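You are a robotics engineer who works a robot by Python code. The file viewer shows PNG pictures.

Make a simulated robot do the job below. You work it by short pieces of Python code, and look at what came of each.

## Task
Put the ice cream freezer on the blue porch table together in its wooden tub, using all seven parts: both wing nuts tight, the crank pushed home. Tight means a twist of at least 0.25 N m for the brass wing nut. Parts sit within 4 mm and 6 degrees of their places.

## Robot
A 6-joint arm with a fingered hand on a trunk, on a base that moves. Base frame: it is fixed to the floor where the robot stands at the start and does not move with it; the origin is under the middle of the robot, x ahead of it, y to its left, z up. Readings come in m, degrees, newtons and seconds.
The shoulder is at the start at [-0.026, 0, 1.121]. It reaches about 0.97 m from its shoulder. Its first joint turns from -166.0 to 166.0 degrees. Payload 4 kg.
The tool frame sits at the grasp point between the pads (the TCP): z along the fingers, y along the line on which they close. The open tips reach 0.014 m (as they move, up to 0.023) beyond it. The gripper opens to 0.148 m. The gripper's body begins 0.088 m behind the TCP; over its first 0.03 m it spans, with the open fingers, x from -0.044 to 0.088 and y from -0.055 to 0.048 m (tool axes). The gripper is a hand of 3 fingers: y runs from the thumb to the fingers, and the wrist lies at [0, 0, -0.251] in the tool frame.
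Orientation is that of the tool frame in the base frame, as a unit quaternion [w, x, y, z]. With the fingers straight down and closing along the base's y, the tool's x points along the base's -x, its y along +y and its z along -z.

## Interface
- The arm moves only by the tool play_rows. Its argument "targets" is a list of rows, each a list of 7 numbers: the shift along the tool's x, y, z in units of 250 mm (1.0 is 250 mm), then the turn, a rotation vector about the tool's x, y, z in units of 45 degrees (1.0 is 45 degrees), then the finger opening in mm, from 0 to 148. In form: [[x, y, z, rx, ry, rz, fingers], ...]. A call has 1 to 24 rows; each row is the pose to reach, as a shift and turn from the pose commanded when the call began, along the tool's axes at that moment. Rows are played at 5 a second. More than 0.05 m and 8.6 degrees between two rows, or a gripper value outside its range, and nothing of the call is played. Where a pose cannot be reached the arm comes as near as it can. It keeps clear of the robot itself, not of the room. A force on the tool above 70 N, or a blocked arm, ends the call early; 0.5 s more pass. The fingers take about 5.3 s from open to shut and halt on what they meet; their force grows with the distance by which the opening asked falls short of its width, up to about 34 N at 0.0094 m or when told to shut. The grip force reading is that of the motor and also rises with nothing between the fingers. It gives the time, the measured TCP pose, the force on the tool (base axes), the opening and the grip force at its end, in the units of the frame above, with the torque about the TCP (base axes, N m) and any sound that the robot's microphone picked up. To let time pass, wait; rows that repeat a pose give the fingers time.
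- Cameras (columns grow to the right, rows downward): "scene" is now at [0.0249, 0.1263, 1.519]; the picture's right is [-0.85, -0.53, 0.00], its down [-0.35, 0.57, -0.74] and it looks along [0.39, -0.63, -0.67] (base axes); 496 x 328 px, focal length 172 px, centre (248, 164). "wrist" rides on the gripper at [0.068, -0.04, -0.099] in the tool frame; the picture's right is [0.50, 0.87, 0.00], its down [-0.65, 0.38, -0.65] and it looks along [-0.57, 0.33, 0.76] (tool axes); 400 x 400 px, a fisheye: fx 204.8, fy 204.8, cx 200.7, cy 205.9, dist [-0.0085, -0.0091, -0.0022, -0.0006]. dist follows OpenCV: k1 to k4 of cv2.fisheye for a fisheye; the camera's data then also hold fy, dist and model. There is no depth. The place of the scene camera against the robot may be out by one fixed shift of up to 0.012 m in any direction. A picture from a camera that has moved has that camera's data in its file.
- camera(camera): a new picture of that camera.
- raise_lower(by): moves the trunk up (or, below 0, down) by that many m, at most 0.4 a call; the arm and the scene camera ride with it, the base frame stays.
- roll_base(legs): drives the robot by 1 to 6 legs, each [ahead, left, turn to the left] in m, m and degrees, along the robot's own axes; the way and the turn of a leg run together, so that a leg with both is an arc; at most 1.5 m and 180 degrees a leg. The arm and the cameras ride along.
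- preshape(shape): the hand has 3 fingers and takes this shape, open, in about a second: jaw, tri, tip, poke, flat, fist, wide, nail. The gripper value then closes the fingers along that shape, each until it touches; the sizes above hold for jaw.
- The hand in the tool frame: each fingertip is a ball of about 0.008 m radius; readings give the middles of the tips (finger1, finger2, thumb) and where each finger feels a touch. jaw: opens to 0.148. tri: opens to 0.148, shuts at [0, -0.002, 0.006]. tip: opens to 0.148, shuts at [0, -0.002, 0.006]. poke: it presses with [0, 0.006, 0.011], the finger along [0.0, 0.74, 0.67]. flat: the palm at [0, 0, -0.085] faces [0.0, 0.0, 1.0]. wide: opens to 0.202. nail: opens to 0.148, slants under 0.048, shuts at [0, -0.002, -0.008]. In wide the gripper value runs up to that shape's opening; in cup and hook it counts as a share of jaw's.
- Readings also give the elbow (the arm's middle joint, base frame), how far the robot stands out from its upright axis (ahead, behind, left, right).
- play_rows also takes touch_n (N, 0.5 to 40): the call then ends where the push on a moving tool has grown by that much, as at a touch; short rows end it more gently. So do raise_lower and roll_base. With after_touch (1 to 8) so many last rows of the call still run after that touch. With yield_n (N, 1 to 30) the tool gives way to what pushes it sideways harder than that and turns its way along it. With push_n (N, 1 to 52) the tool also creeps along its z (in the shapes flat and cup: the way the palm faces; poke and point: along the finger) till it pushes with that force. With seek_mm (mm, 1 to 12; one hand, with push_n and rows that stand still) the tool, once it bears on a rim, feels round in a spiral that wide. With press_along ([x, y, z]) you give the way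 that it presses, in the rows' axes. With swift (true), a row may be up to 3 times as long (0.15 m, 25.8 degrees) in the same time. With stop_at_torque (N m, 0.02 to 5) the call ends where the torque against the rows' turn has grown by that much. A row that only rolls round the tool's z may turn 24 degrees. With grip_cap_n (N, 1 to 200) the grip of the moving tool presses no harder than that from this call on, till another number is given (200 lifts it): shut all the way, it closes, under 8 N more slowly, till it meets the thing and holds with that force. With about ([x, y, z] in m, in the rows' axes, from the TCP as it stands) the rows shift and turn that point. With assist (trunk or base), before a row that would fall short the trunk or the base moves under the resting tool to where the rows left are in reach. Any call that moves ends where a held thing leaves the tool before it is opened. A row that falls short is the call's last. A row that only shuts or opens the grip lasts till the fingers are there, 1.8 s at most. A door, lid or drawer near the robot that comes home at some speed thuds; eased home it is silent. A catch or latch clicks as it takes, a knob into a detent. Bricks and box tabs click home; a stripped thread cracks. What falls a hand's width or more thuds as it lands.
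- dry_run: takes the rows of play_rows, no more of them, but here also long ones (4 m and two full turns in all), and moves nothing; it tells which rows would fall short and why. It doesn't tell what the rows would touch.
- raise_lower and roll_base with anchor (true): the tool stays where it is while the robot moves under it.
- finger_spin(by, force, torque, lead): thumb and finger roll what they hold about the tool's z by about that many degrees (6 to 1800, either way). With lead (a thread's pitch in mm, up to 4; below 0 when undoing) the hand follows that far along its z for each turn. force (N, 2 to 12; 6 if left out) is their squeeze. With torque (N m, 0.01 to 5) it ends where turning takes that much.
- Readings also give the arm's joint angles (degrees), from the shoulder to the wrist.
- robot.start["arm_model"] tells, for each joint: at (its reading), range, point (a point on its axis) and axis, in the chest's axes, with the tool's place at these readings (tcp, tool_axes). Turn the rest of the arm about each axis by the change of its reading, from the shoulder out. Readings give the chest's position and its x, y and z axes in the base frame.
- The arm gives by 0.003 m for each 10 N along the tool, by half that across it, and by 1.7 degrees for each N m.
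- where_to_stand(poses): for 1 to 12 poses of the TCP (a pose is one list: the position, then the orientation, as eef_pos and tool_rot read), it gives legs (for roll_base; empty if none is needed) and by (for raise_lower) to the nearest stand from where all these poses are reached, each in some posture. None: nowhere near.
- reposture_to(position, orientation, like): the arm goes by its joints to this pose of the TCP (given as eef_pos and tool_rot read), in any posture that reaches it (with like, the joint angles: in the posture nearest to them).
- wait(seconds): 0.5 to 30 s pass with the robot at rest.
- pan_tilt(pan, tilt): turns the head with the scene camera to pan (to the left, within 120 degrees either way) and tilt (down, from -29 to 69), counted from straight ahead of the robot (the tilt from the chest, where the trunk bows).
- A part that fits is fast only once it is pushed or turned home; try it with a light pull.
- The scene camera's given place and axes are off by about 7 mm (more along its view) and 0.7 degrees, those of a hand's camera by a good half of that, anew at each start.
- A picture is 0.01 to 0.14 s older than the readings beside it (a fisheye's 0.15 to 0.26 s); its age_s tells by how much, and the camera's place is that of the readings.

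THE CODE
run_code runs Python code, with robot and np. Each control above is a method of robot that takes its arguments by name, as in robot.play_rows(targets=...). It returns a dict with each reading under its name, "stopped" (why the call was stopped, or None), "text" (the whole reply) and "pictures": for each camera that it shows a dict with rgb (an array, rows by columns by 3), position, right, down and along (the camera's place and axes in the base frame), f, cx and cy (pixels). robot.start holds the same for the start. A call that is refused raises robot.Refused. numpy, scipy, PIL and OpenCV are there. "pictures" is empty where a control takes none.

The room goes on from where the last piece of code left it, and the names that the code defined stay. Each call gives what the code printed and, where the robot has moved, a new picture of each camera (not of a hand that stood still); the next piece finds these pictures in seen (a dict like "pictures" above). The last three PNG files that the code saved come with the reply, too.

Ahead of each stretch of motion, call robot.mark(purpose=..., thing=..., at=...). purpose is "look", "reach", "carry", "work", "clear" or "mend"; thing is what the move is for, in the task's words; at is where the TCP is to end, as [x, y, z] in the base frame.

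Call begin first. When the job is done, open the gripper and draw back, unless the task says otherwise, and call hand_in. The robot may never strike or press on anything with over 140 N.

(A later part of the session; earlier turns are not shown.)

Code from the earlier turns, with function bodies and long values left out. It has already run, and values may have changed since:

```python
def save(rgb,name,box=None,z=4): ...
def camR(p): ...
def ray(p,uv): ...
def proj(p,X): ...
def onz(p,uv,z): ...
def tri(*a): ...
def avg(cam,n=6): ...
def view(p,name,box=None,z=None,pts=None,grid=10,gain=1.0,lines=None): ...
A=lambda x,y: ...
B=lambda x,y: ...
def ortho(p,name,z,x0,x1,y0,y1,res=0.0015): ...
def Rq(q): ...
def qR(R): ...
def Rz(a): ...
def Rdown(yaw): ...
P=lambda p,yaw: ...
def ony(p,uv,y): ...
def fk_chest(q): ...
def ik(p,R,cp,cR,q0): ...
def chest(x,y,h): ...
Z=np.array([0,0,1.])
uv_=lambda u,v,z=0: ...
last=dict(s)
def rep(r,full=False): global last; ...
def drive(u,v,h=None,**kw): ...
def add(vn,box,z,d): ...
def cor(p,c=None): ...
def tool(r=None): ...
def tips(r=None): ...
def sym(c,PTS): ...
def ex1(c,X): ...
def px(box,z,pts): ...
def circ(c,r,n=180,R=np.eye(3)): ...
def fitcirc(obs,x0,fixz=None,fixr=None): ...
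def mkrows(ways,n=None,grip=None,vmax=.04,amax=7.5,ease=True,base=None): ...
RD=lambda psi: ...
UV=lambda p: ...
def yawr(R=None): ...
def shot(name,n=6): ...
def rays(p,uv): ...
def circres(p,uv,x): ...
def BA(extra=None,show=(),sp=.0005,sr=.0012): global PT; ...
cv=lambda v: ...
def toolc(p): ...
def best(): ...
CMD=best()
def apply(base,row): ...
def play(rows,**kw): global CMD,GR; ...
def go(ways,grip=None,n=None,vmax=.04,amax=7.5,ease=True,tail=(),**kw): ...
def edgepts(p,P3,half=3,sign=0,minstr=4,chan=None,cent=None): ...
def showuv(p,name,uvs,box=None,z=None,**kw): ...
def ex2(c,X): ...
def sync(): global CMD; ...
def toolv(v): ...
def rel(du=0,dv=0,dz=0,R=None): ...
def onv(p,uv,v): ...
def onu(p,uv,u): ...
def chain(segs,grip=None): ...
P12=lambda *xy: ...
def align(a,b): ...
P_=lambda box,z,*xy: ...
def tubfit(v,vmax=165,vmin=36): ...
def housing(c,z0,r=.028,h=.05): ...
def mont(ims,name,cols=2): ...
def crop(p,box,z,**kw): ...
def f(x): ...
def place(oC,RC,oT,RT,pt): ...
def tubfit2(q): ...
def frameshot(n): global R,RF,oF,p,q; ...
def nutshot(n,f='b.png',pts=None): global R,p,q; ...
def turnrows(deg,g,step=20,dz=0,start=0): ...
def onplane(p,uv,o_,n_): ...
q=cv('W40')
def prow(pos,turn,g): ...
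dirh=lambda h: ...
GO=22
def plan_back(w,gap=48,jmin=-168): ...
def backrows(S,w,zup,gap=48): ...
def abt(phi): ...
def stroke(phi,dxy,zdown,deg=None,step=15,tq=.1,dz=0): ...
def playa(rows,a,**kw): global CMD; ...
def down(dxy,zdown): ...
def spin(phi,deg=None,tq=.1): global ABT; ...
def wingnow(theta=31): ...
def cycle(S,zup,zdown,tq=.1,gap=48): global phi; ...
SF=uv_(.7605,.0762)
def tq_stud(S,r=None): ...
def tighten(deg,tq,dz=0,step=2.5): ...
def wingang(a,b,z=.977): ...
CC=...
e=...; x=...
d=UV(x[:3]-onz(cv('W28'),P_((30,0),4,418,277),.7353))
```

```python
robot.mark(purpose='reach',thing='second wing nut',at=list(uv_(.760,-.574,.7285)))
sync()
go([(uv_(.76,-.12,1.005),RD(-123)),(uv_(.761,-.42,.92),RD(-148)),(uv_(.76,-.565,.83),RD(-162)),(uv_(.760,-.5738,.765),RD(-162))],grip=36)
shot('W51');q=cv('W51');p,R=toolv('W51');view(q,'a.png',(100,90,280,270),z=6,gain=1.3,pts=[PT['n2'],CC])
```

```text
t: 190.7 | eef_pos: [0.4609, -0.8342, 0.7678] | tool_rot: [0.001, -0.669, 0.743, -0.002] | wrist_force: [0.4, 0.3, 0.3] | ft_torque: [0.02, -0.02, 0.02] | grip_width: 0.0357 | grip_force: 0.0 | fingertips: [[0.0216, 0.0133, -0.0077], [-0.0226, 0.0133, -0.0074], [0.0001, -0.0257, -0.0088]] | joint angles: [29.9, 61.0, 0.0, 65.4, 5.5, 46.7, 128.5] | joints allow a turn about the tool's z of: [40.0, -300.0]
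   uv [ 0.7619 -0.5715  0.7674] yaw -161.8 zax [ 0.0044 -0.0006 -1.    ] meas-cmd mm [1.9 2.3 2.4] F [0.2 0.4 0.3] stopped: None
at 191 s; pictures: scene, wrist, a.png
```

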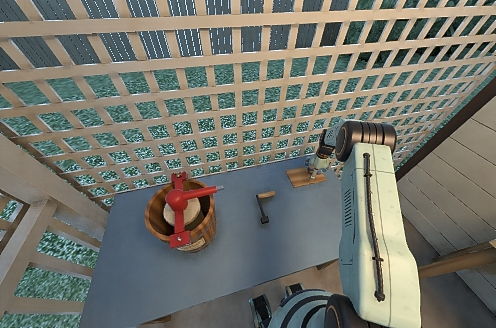

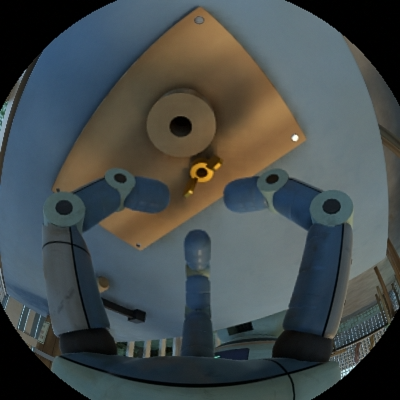

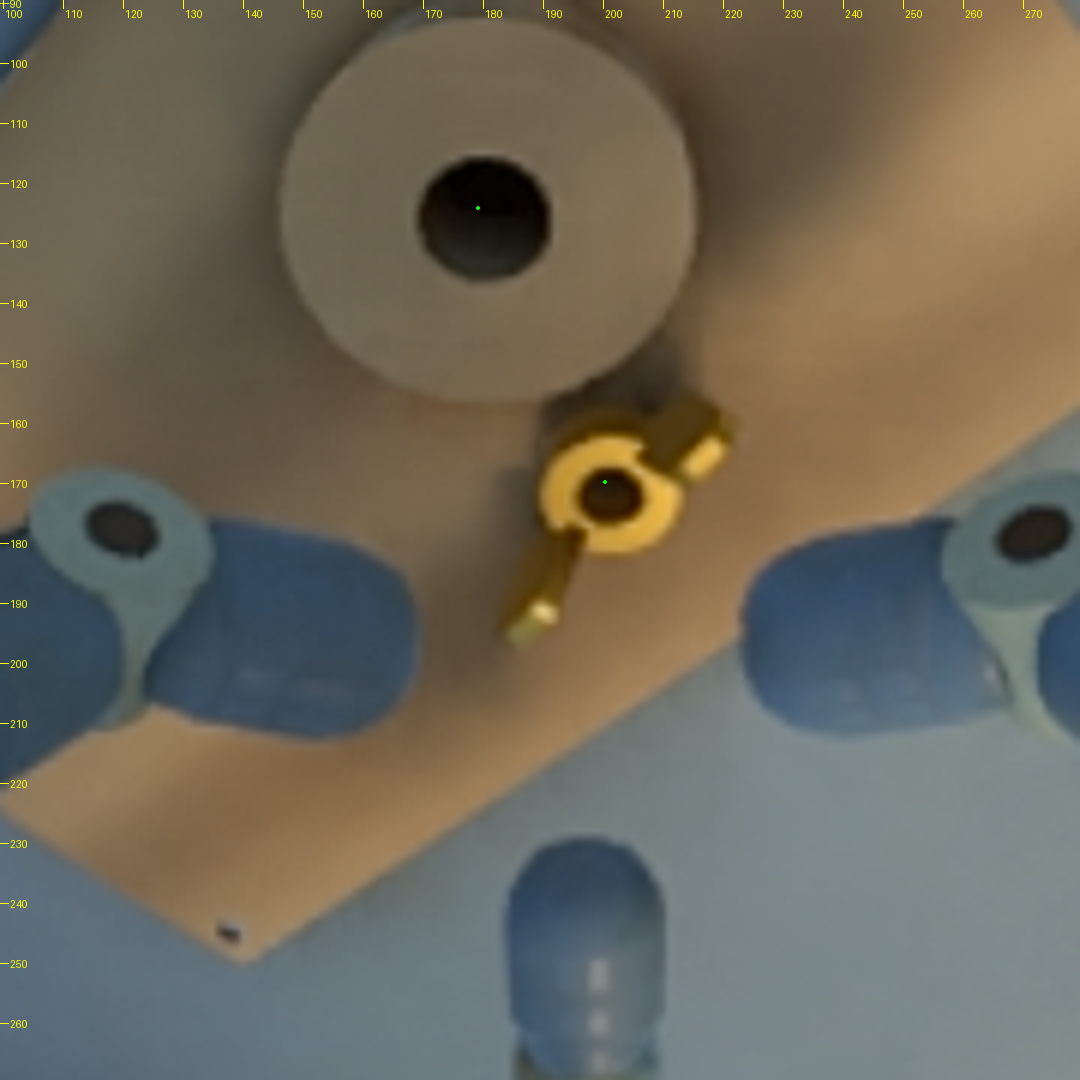

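```python
N2=onz(q,P_((100,90),6,611,496),.7358);C2=onz(q,P_((100,90),6,485,220),.748);print(UV(N2-p),UV(C2-p))
d=UV(N2+uv_(-.0035,.003)-p);print(d)
dz=.7275-p[2]
r=play(chain([([rel(d[0],d[1],-.012)],dict(n=2,ease=False)),([rel(d[0],d[1],dz+.007)],dict(n=4,ease=False)),([rel(d[0],d[1],dz-.004)],dict(n=5,ease=False))],grip=36),touch_n=3)
shot('W52');view(cv('W52'),'a.png',(110,110,270,270),z=7,gain=1.3,pts=[np.r_[toolv('W52')[0][:2],.7365]])
```

```text
[ 0.0009 -0.0052 -0.0313] [ 0.038  -0.0222 -0.0191]
[-0.0026 -0.0022 -0.0313]
t: 193.4 | eef_pos: [0.4576, -0.8361, 0.7277] | tool_rot: [0.001, -0.669, 0.743, -0.002] | wrist_force: [0.3, 0.0, 1.5] | ft_torque: [0.01, 0.0, -0.02] | grip_width: 0.0361 | grip_force: 0.0 | fingertips: [[0.0216, 0.0133, -0.0077], [-0.0226, 0.0133, -0.0074], [0.0001, -0.0257, -0.0088]] | touch: [-, [-0.0175, 0.012, -0.0001], -] | joint angles: [30.0, 65.7, 0.0, 62.7, 5.7, 44.7, 128.1] | joints allow a turn about the tool's z of: [40.0, -300.0] | stopped in row 11: the force on the tool changed by as much as was asked; the commanded pose now lies on the row's line, as far along as the tool got
   uv [ 0.7596 -0.5747  0.7277] yaw -161.8 zax [ 0.0039 -0.     -1.    ] meas-cmd mm [0. 0. 0.] F [0.3 0.1 1.5] stopped: stopped in row 11: the force on the tool changed by as much as was asked; the commanded pose now lies on the row's line, as far along as the tool got
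at 193 s; pictures: scene, wrist, a.png
```

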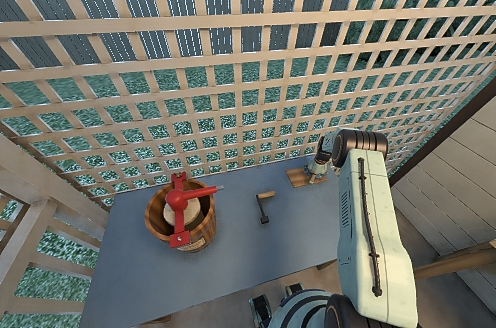

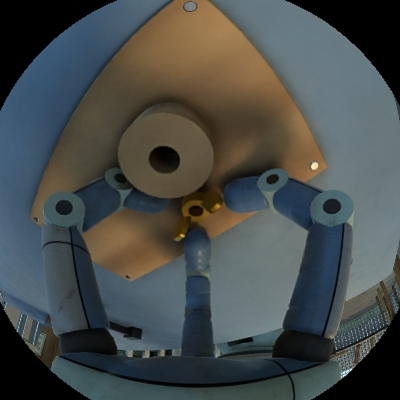

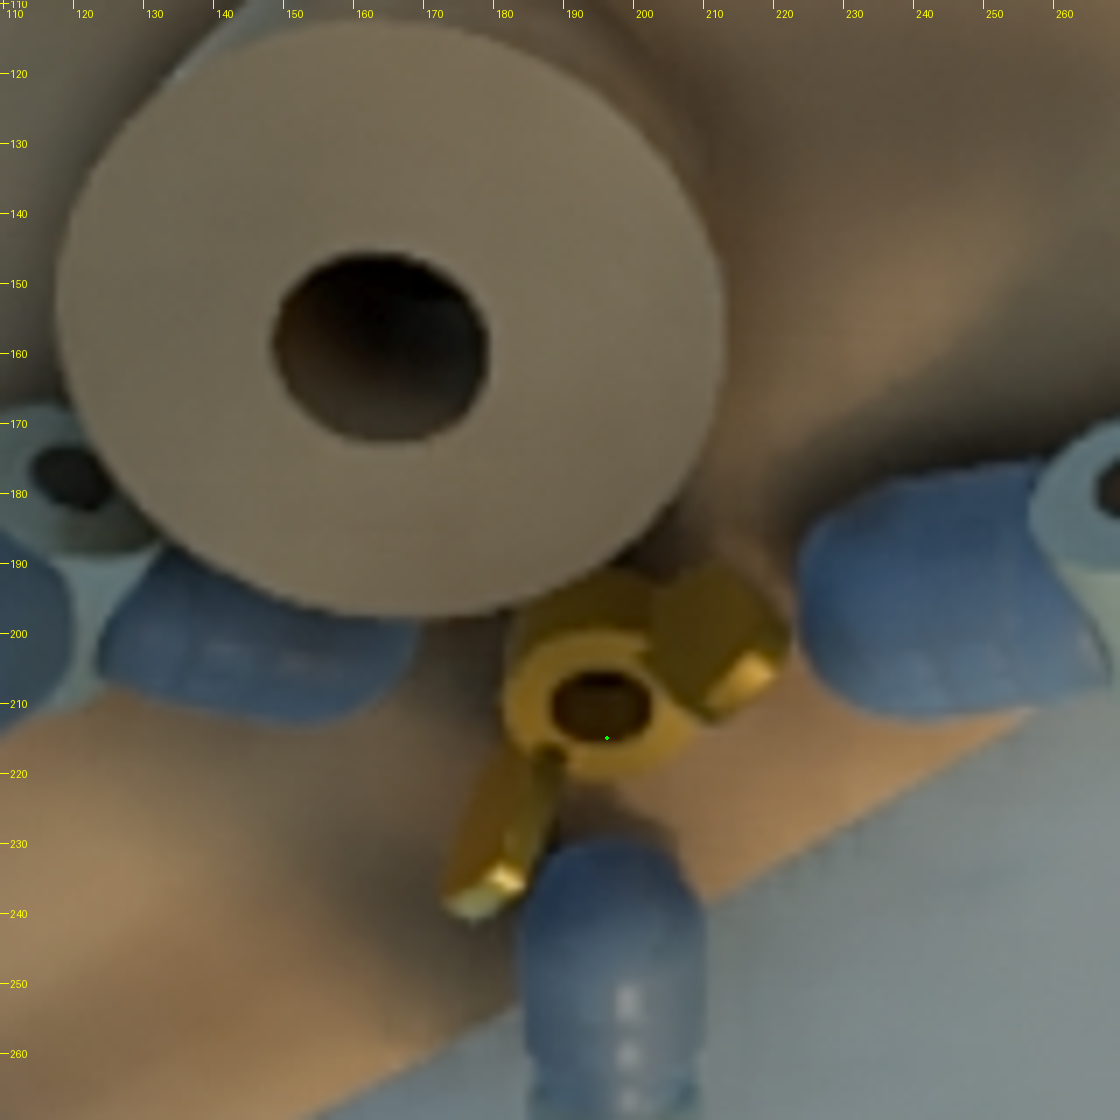

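```python
r=play([[0,0,0,0,0,0,0]]*3,grip_cap_n=5,push_n=3)
nutshot('W53','a.png')
robot.mark(purpose='carry',thing='second wing nut',at=list(uv_(.518,.0755,.967)))
r=go([rel(0,0,.008)],n=2,ease=False)
nutshot('W54','b.png')
```

```text
t: 195.4 | eef_pos: [0.4578, -0.8362, 0.7263] | tool_rot: [0.0, -0.669, 0.743, -0.002] | wrist_force: [-0.4, 0.2, 2.8] | mean force: [0.15, -0.32, 1.66] | ft_torque: [-0.04, 0.0, -0.03] | grip_width: 0.0138 | grip_force: 4.8 | fingertips: [[0.0116, 0.0076, -0.009], [-0.0098, 0.0045, -0.0084], [0.0001, -0.0166, -0.0088]] | touch: [[0.0089, 0.004, -0.007], [-0.0053, 0.0019, -0.0083], [0.0002, -0.0113, -0.0066]] | joint angles: [30.0, 65.8, 0.0, 62.7, 5.7, 44.6, 128.1] | joints allow a turn about the tool's z of: [40.0, -300.0]
   uv [ 0.7604 -0.575   0.7269] yaw -161.8 zax [ 0.0041 -0.0017 -1.    ] meas-cmd mm [0. 0. 0.] F [-0.4  0.   2.8] stopped: None
tcp [ 0.7604 -0.575   0.7275]
t: 196.1 | eef_pos: [0.4593, -0.8356, 0.7323] | tool_rot: [0.001, -0.669, 0.743, -0.002] | wrist_force: [0.9, -0.7, -0.7] | ft_torque: [-0.01, 0.0, 0.01] | grip_width: 0.0132 | grip_force: 4.4 | fingertips: [[0.0124, 0.0066, -0.0078], [-0.0098, 0.0045, -0.0084], [-0.0008, -0.0169, -0.0078]] | touch: [[0.0083, 0.0031, -0.0079], [-0.0041, 0.0014, -0.0089], [0.0014, -0.0098, -0.0093]] | joint angles: [30.0, 65.0, 0.0, 63.3, 5.7, 44.8, 128.1] | joints allow a turn about the tool's z of: [40.0, -300.0]
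   uv [ 0.7608 -0.5736  0.7328] yaw -161.8 zax [ 0.0042  0.0003 -1.    ] meas-cmd mm [ 0.4  1.4 -2.1] F [ 1.1 -0.3 -0.7] stopped: None
tcp [ 0.7602 -0.5734  0.7334]
at 196 s; pictures: scene, wrist, a.png, b.png
```

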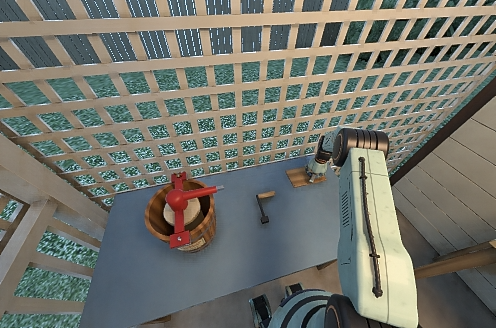

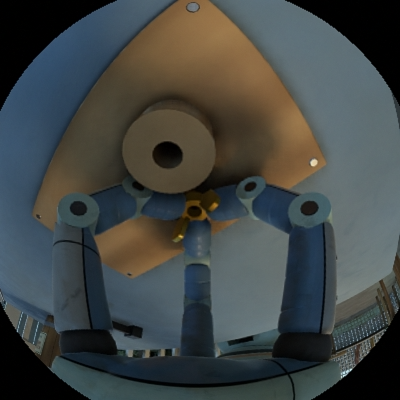

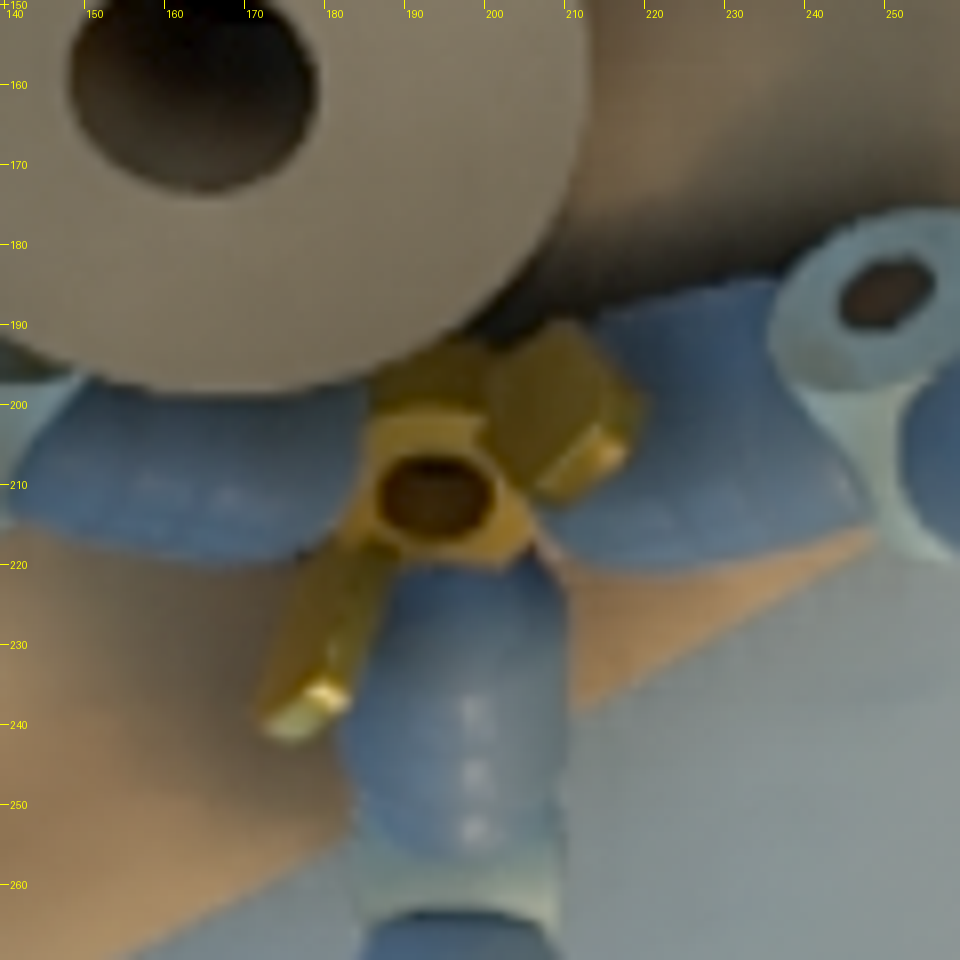

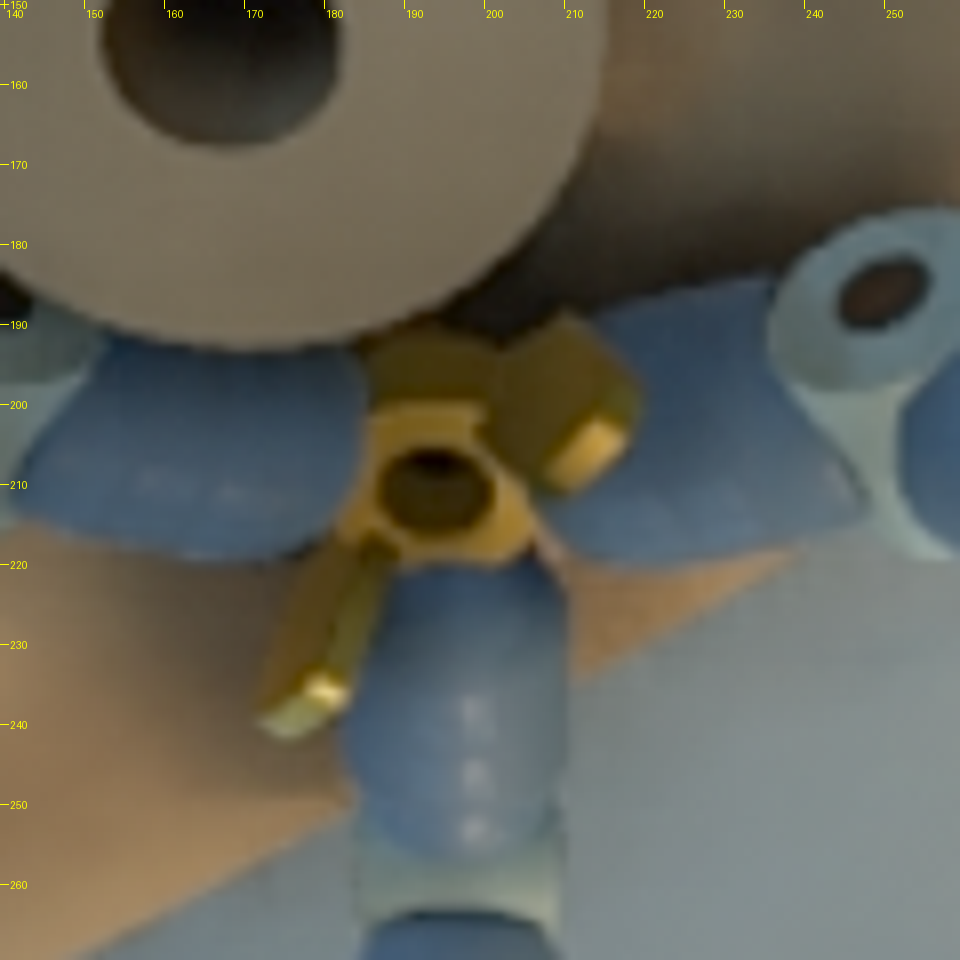

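```python
sync()
SN=uv_(.5178,.076)
w=[(uv_(.757,-.57,.775),RD(-160)),(uv_(.66,-.43,.90),RD(-105)),(uv_(.54,-.2,1.0),RD(-45)),(SN+Z*1.005,RD(5))]
go(w,amax=8.3)
p0=CMD[0].copy();p1=SN+Z*.987-(best()[0]-CMD[0])*.7;ts=np.cumsum([14,23,23,23,23,23,23,23,20,10])
play([prow(p0+(p1-p0)*(i+1)/10*min(1,.0195/np.linalg.norm(p1-p0)),-t,0) for i,t in enumerate(ts)])
shot('W55');q=cv('W55');p,R=toolv('W55');view(q,'b.png',(140,140,260,260),z=8,gain=1.4,pts=[SN+Z*.9686])
```

```text
t: 201.4 | eef_pos: [0.5044, -0.1436, 1.0046] | tool_rot: [-0.002, 0.815, 0.579, -0.003] | wrist_force: [-0.3, -0.8, -0.5] | ft_torque: [0.02, 0.0, -0.01] | grip_width: 0.013 | grip_force: 4.9 | fingertips: [[0.0117, 0.007, -0.0088], [-0.0098, 0.0045, -0.0084], [0.0002, -0.0157, -0.0097]] | touch: [[0.0089, 0.0031, -0.0089], [-0.0042, 0.0022, -0.0093], [0.001, -0.0095, -0.009]] | joint angles: [-48.4, 15.5, 0.0, 111.0, -7.7, 48.8, 48.4] | joints allow a turn about the tool's z of: [120.0, -220.0]
   uv [0.5193 0.0751 1.0039] yaw 5.0 zax [-0.006  -0.0035 -1.    ] meas-cmd mm [ 1.5 -0.9 -1.1] F [ 0.1 -0.9 -0.5] stopped: None
t: 203.7 | eef_pos: [0.5036, -0.1419, 0.9872] | tool_rot: [0.001, 0.743, -0.67, 0.001] | wrist_force: [0.1, -0.4, -0.2] | ft_torque: [-0.01, -0.02, -0.03] | grip_width: 0.013 | grip_force: 4.9 | fingertips: [[0.0117, 0.007, -0.0088], [-0.0098, 0.0045, -0.0084], [0.0002, -0.0157, -0.0097]] | touch: [[0.0077, 0.0029, -0.0084], [-0.0046, 0.0023, -0.0088], [0.001, -0.0103, -0.0094]] | joint angles: [-48.4, 16.8, 0.0, 112.2, -8.3, 46.2, -156.0] | joints allow a turn about the tool's z of: [330.0, -10.0]
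   uv [0.517  0.0767 0.987 ] yaw -149.9 zax [ 0.0011 -0.003  -1.    ] meas-cmd mm [ 0.3  0.  -0.8] F [ 0.3 -0.3 -0.2] stopped: None
at 204 s; pictures: scene, wrist, b.png
```

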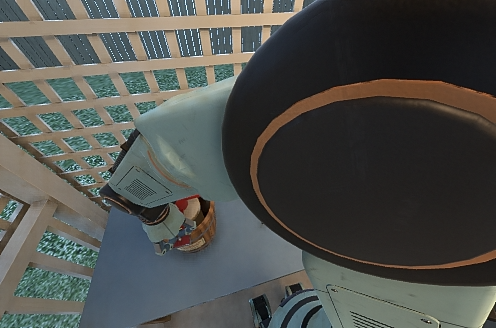

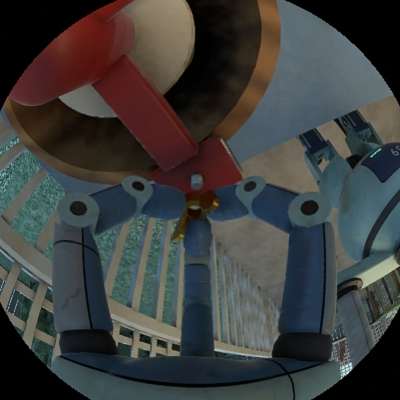

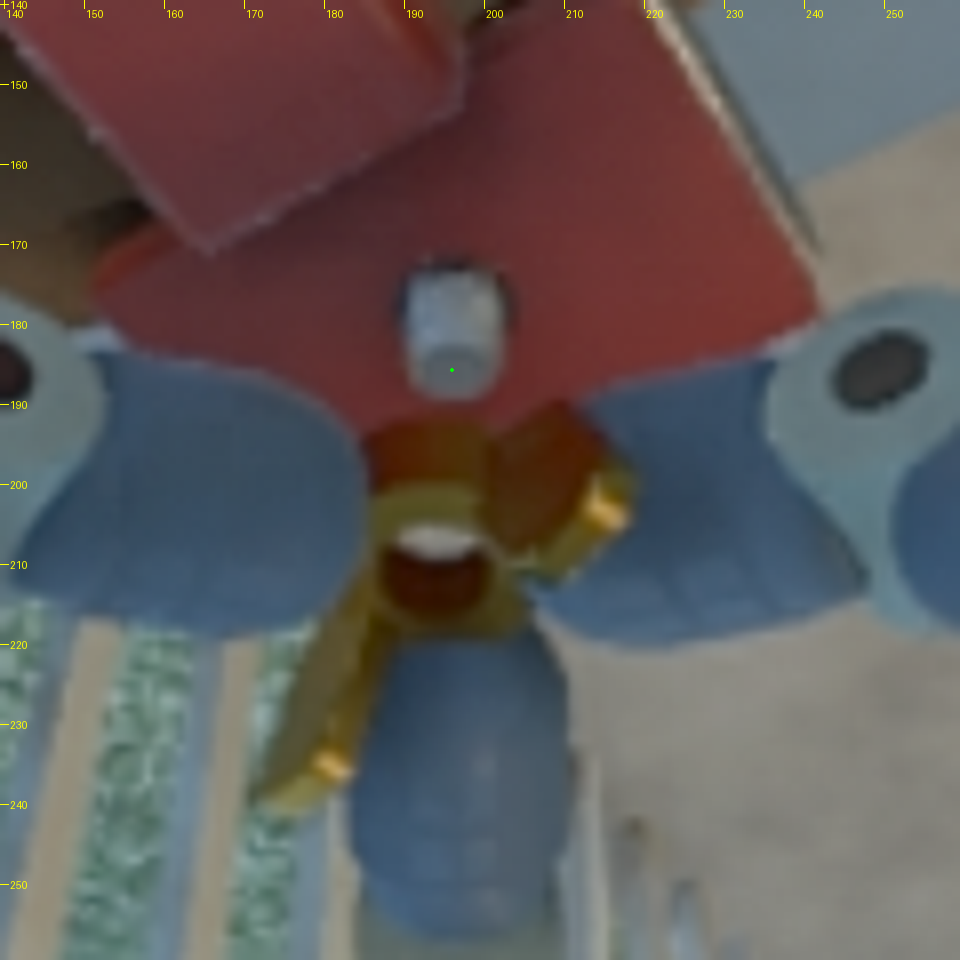

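```python
st=onz(q,P_((140,140),8,453,372),.9686);nu=onz(q,P_((140,140),8,435,571),p[2]+.0078);nt=R.T@(nu-p);print(UV(st),UV(nu),UV(p),'nut in tool',nt)
d=UV(st-nu)+np.array([.0002,-.0005,0]);print(d)
r=play(chain([([rel(d[0],d[1],-.012)],dict(n=3,ease=False)),([rel(d[0],d[1],-.023)],dict(n=8,ease=False))]),touch_n=2)
nutshot('W56',pts=[st,st-Z*.0088])
```

```text
[0.5176 0.076  0.9686] [0.5191 0.0764 0.9947] [0.5165 0.0763 0.9869] nut in tool [ 0.0013 -0.0023 -0.0078]
[-0.0013 -0.0008 -0.0261]
t: 206.7 | eef_pos: [0.5022, -0.143, 0.9648] | tool_rot: [0.002, 0.741, -0.672, 0.0] | wrist_force: [-0.5, 0.1, 0.9] | ft_torque: [0.01, 0.0, 0.0] | grip_width: 0.0133 | grip_force: 5.0 | fingertips: [[0.0116, 0.0069, -0.0081], [-0.0101, 0.0058, -0.0093], [0.0002, -0.0157, -0.0097]] | touch: [[0.0083, 0.0033, -0.0085], [-0.0044, 0.0022, -0.009], [0.0019, -0.0099, -0.0074]] | joint angles: [-48.2, 18.8, 0.0, 113.5, -8.8, 42.9, -155.4] | joints allow a turn about the tool's z of: [320.0, -10.0] | stopped in row 11: the force on the tool changed by as much as was asked; the commanded pose now lies on the row's line, as far along as the tool got
   uv [0.5158 0.0761 0.9654] yaw -150.2 zax [-0.0009 -0.0028 -1.    ] meas-cmd mm [0. 0. 0.] F [-0.5 -0.1  0.9] stopped: stopped in row 11: the force on the tool changed by as much as was asked; the commanded pose now lies on the row's line, as far along as the tool got
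tcp [0.515  0.0768 0.9661]
at 207 s; pictures: scene, wrist, b.png
```

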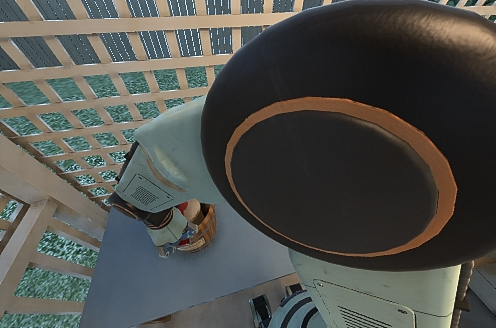

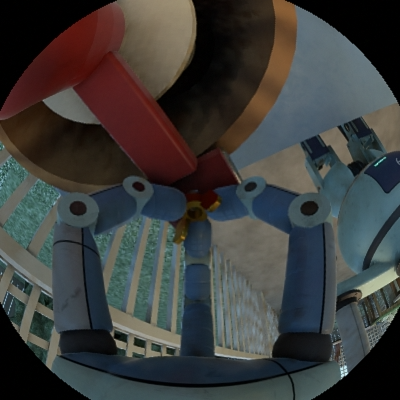

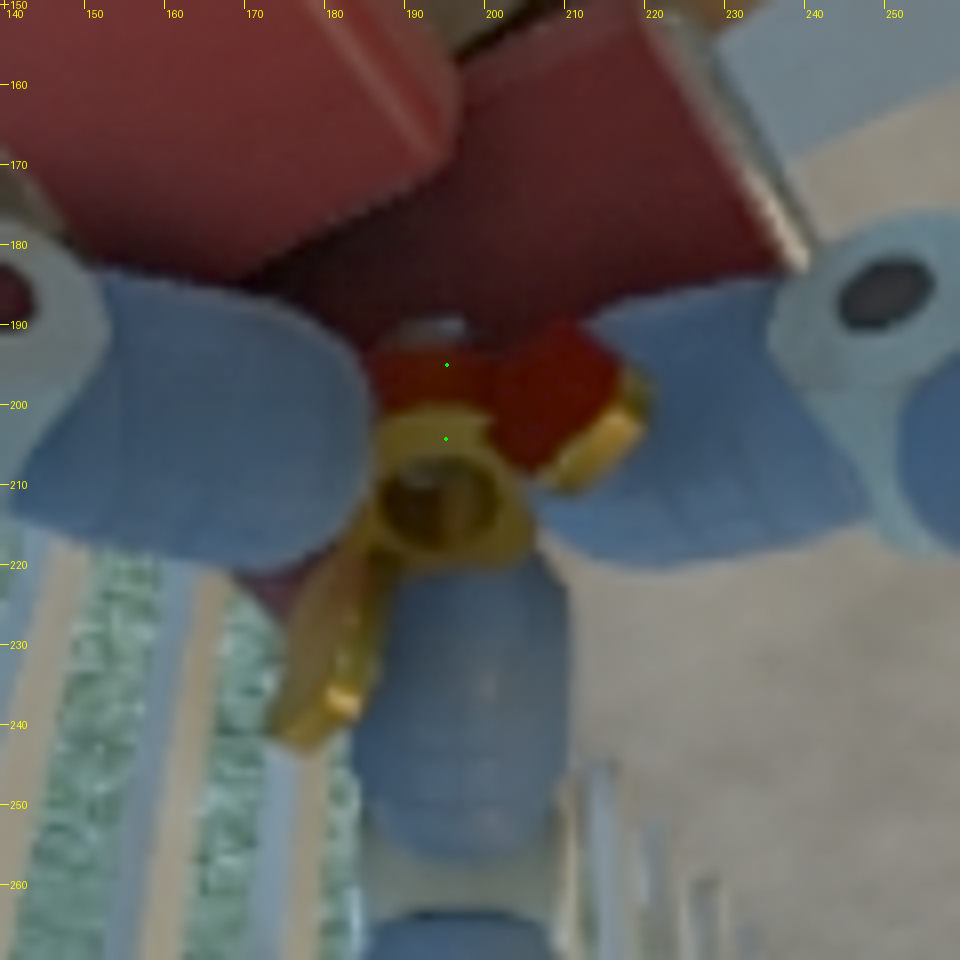

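```python
robot.mark(purpose='work',thing='second wing nut',at=list(SN+Z*.967))
r=play(turnrows(300,0,17),push_n=2.5,about=[.001,-.002,0],stop_at_torque=.2)
nutshot('W57',pts=[st])
```

```text
t: 211.0 | eef_pos: [0.5024, -0.1437, 0.9628] | tool_rot: [0.003, 0.978, -0.209, -0.003] | wrist_force: [-1.2, 0.1, 1.9] | ft_torque: [-0.02, 0.0, 0.04] | grip_width: 0.0133 | grip_force: 4.9 | fingertips: [[0.0101, 0.0068, -0.0087], [-0.0112, 0.006, -0.0086], [0.0004, -0.015, -0.0072]] | touch: [[0.0091, 0.0055, -0.0075], [-0.0065, 0.0026, -0.0078], [-0.0003, -0.011, -0.0077]] | joint angles: [-47.8, 19.1, 0.0, 113.6, -8.6, 42.7, 144.0] | joints allow a turn about the tool's z of: [30.0, -310.0]
   uv [0.5167 0.0731 0.9634] yaw -90.0 zax [-0.0045 -0.0063 -1.    ] meas-cmd mm [0. 0. 0.] F [-1.1 -0.4  1.9] stopped: None
tcp [0.5163 0.0713 0.964 ]
at 211 s; pictures: scene, wrist, b.png
```

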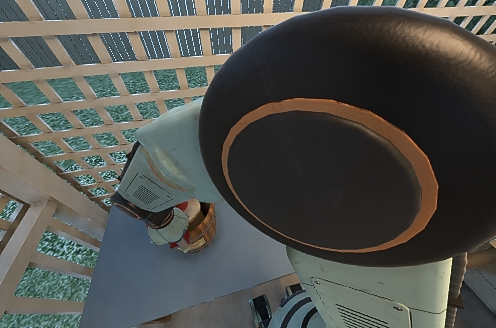

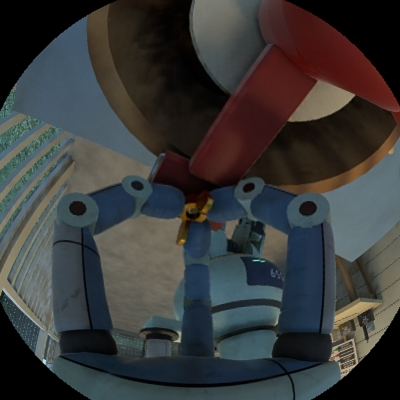

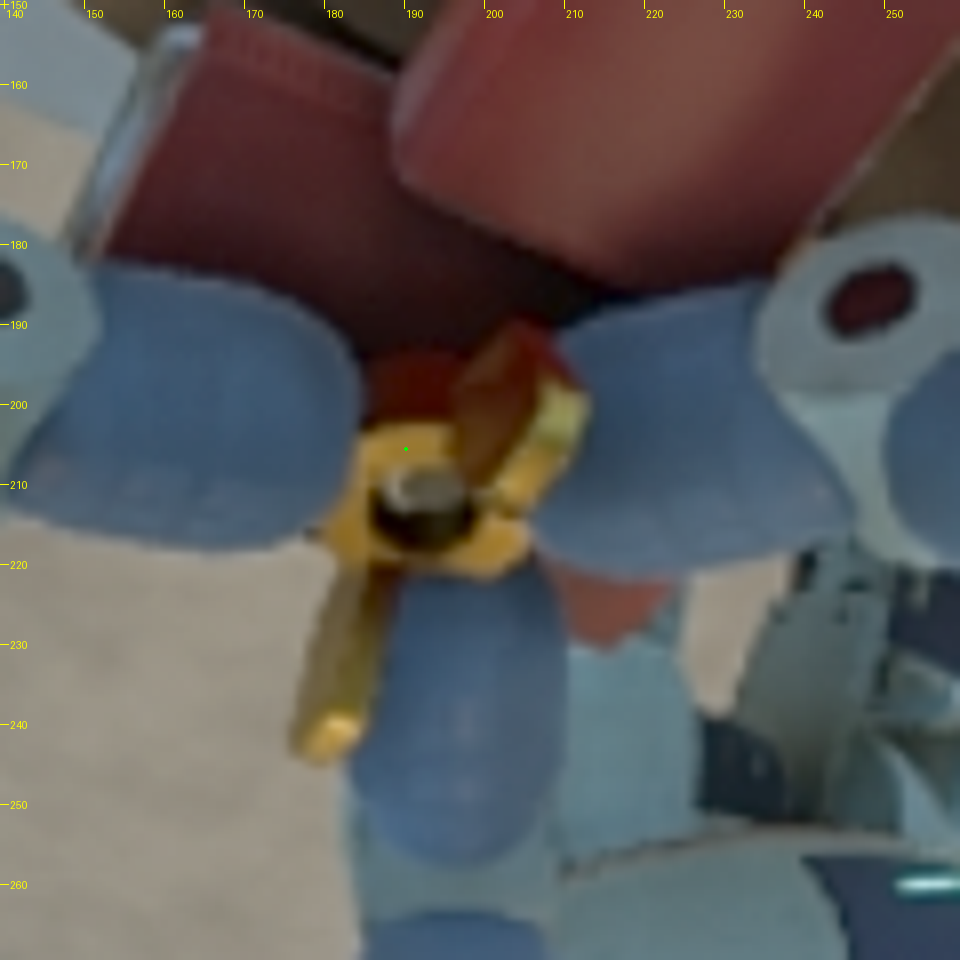

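```python
w=wingang((555,425),(340,725),.981);print(w,UV(onz(q,P_((140,150),8,423,487),.9686)))
OFF=.0087;STEPS=[13.1,12,11.5,8.5]
SN=uv_(.5168,.0755)
sync();rows,phi,turn,p1=backrows(SN,w,.988);print(phi,turn)
r=play([prow(CMD[0],0,GO)]+rows,grip_cap_n=30)
nutshot('W58',pts=[SN+Z*.9686])
```

```text
2.346709445138664 [0.5149 0.0732 0.9686]
140.34670944513866 -290.33528101118355
t: 215.3 | eef_pos: [0.4992, -0.1352, 0.9873] | tool_rot: [-0.001, -0.685, 0.729, 0.001] | wrist_force: [-0.4, -0.4, -1.0] | ft_torque: [0.03, -0.02, -0.01] | grip_width: 0.0229 | grip_force: 0.0 | fingertips: [[0.0163, 0.0093, -0.0082], [-0.0171, 0.0085, -0.007], [0.0006, -0.02, -0.0079]] | joint angles: [-49.4, 16.9, 0.0, 112.5, -8.2, 46.0, -145.8] | joints allow a turn about the tool's z of: [310.0, -20.0]
   uv [0.5104 0.0818 0.9875] yaw -159.3 zax [-0.0036 -0.0009 -1.    ] meas-cmd mm [ 0.3  0.8 -0.5] F [-0.2 -0.5 -1. ] stopped: None
tcp [0.51   0.0823 0.9877]
at 215 s; pictures: scene, wrist, b.png
```

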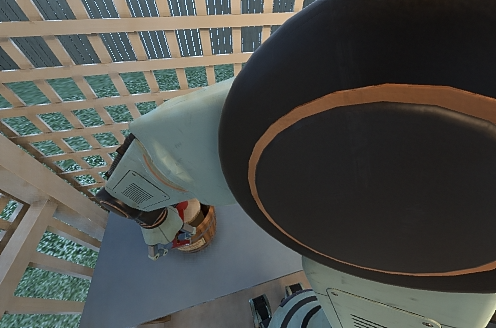

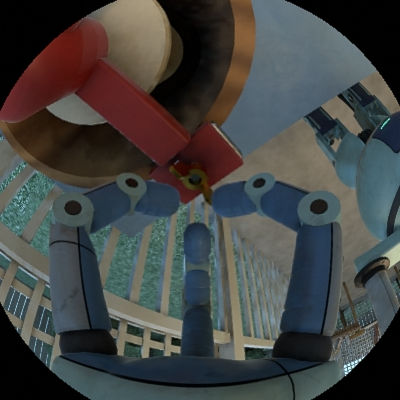

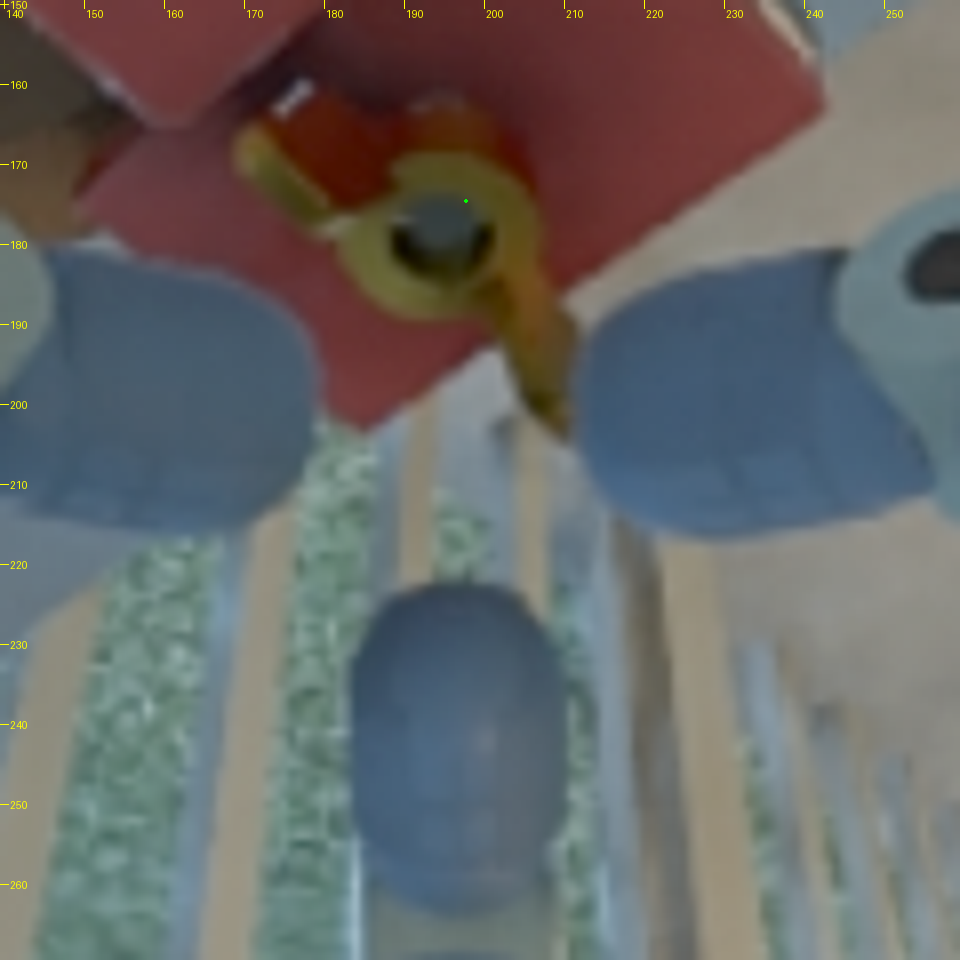

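```python
Sv=onz(q,P_((140,150),8,443,225),.9686);print(UV(Sv))
dxy=(Sv+OFF*dirh(phi)-p)*.6;dxy[2]=0
def cycle(S,zup,zdown,tq=.1,gap=48):
    global phi
    w=wingnow();sync();rows,phi,turn,p1=backrows(S,w,zup,gap);play(rows)
    dxy=p1-best()[0];dxy[2]=0
    r=down(dxy*.8,zdown)
    if r['stopped']: print('touched on the way down');return r
    return spin(phi,min(314,169-last['joint angles'][6]),tq)
r=down(dxy,.969)
if not r['stopped']: r=spin(phi,min(314,169-last['joint angles'][6]),.12)
nutshot('W59','a.png',pts=[SN+Z*.9686])
SN=uv_(.5165,.076)
if not r['stopped']:
    r=cycle(SN,.987,.9685,.12);nutshot('W60',pts=[SN+Z*.9686])
```

```text
[0.5162 0.0785 0.9686]
t: 216.4 | eef_pos: [0.4989, -0.1336, 0.9681] | tool_rot: [0.0, -0.684, 0.73, 0.002] | wrist_force: [0.5, -0.1, 0.2] | ft_torque: [-0.01, -0.02, 0.0] | grip_width: 0.0229 | grip_force: 0.0 | fingertips: [[0.0163, 0.0093, -0.0082], [-0.0171, 0.0085, -0.007], [0.0006, -0.02, -0.0079]] | joint angles: [-49.3, 18.7, 0.0, 113.3, -8.5, 43.3, -145.1] | joints allow a turn about the tool's z of: [310.0, -20.0]
   uv [0.5098 0.0827 0.9688] yaw -159.5 zax [-0.0034  0.002  -1.    ] meas-cmd mm [-0.   0.6 -0.7] F [0.5 0.1 0.2] stopped: None
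t: 221.8 | eef_pos: [0.4954, -0.1389, 0.9689] | tool_rot: [0.0, 0.913, -0.407, -0.003] | wrist_force: [0.5, -0.8, -0.4] | ft_torque: [-0.03, 0.0, 0.02] | grip_width: 0.0223 | grip_force: 0.0 | fingertips: [[0.0172, 0.0099, -0.0082], [-0.0171, 0.0085, -0.007], [0.0001, -0.0192, -0.0081]] | touch: [[0.0105, 0.0104, -0.0059], -, [0.0071, -0.0205, -0.0093]] | joint angles: [-48.9, 18.1, 0.0, 114.2, -8.3, 43.0, 168.6] | joints allow a turn about the tool's z of: [0.0, -340.0]
   uv [0.5083 0.0761 0.969 ] yaw -113.8 zax [-0.0062  0.0006 -1.    ] meas-cmd mm [-1.5 -6.  -0.5] F [ 0.8 -0.5 -0.4] stopped: None
tcp [0.5078 0.0758 0.9691]
t: 225.4 | eef_pos: [0.5097, -0.1437, 0.9865] | tool_rot: [-0.003, -0.702, 0.712, 0.002] | wrist_force: [-1.3, -0.7, 0.5] | ft_torque: [0.0, -0.02, -0.01] | grip_width: 0.0221 | grip_force: 0.2 | fingertips: [[0.0162, 0.0104, -0.008], [-0.0171, 0.0085, -0.007], [0.0001, -0.0192, -0.0081]] | joint angles: [-47.9, 17.7, 0.0, 110.7, -7.9, 46.9, -150.1] | joints allow a turn about the tool's z of: [320.0, -20.0]
   uv [0.5231 0.0787 0.9872] yaw -156.6 zax [-0.0061 -0.0036 -1.    ] meas-cmd mm [-1.4 -0.7  0.2] F [-0.9 -1.2  0.5] stopped: None
t: 226.5 | eef_pos: [0.5132, -0.1431, 0.969] | tool_rot: [-0.003, -0.7, 0.714, 0.002] | wrist_force: [-0.3, -0.2, -0.3] | ft_torque: [-0.02, 0.05, 0.02] | grip_width: 0.0221 | grip_force: 0.2 | fingertips: [[0.0162, 0.0104, -0.008], [-0.0171, 0.0085, -0.007], [0.0001, -0.0192, -0.0081]] | joint angles: [-47.6, 19.8, 0.0, 111.3, -8.2, 44.3, -149.7] | joints allow a turn about the tool's z of: [320.0, -20.0]
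   uv [0.5257 0.08   0.9691] yaw -157.0 zax [-0.0055 -0.0045 -1.    ] meas-cmd mm [0.1 0.1 0.8] F [-0.2 -0.3 -0.3] stopped: None
t: 231.7 | eef_pos: [0.5108, -0.137, 0.9688] | tool_rot: [0.0, 0.924, -0.383, -0.004] | wrist_force: [0.6, 0.4, -0.9] | ft_torque: [-0.01, 0.01, 0.04] | grip_width: 0.0221 | grip_force: 0.0 | fingertips: [[0.0175, 0.0104, -0.0093], [-0.0162, 0.0093, -0.0084], [0.0001, -0.0192, -0.0081]] | touch: [[0.0157, 0.0159, -0.0092], [-0.012, 0.0028, -0.007], -] | joint angles: [-48.3, 19.9, 0.0, 111.3, -8.0, 44.2, 164.8] | joints allow a turn about the tool's z of: [0.0, -330.0]
   uv [0.5208 0.084  0.9684] yaw -110.8 zax [-0.0081 -0.0011 -1.    ] meas-cmd mm [-4.8  4.1  0.1] F [ 0.4  0.6 -0.9] stopped: None
tcp [0.5196 0.0836 0.968 ]
at 232 s; pictures: scene, wrist, a.png, b.png
```

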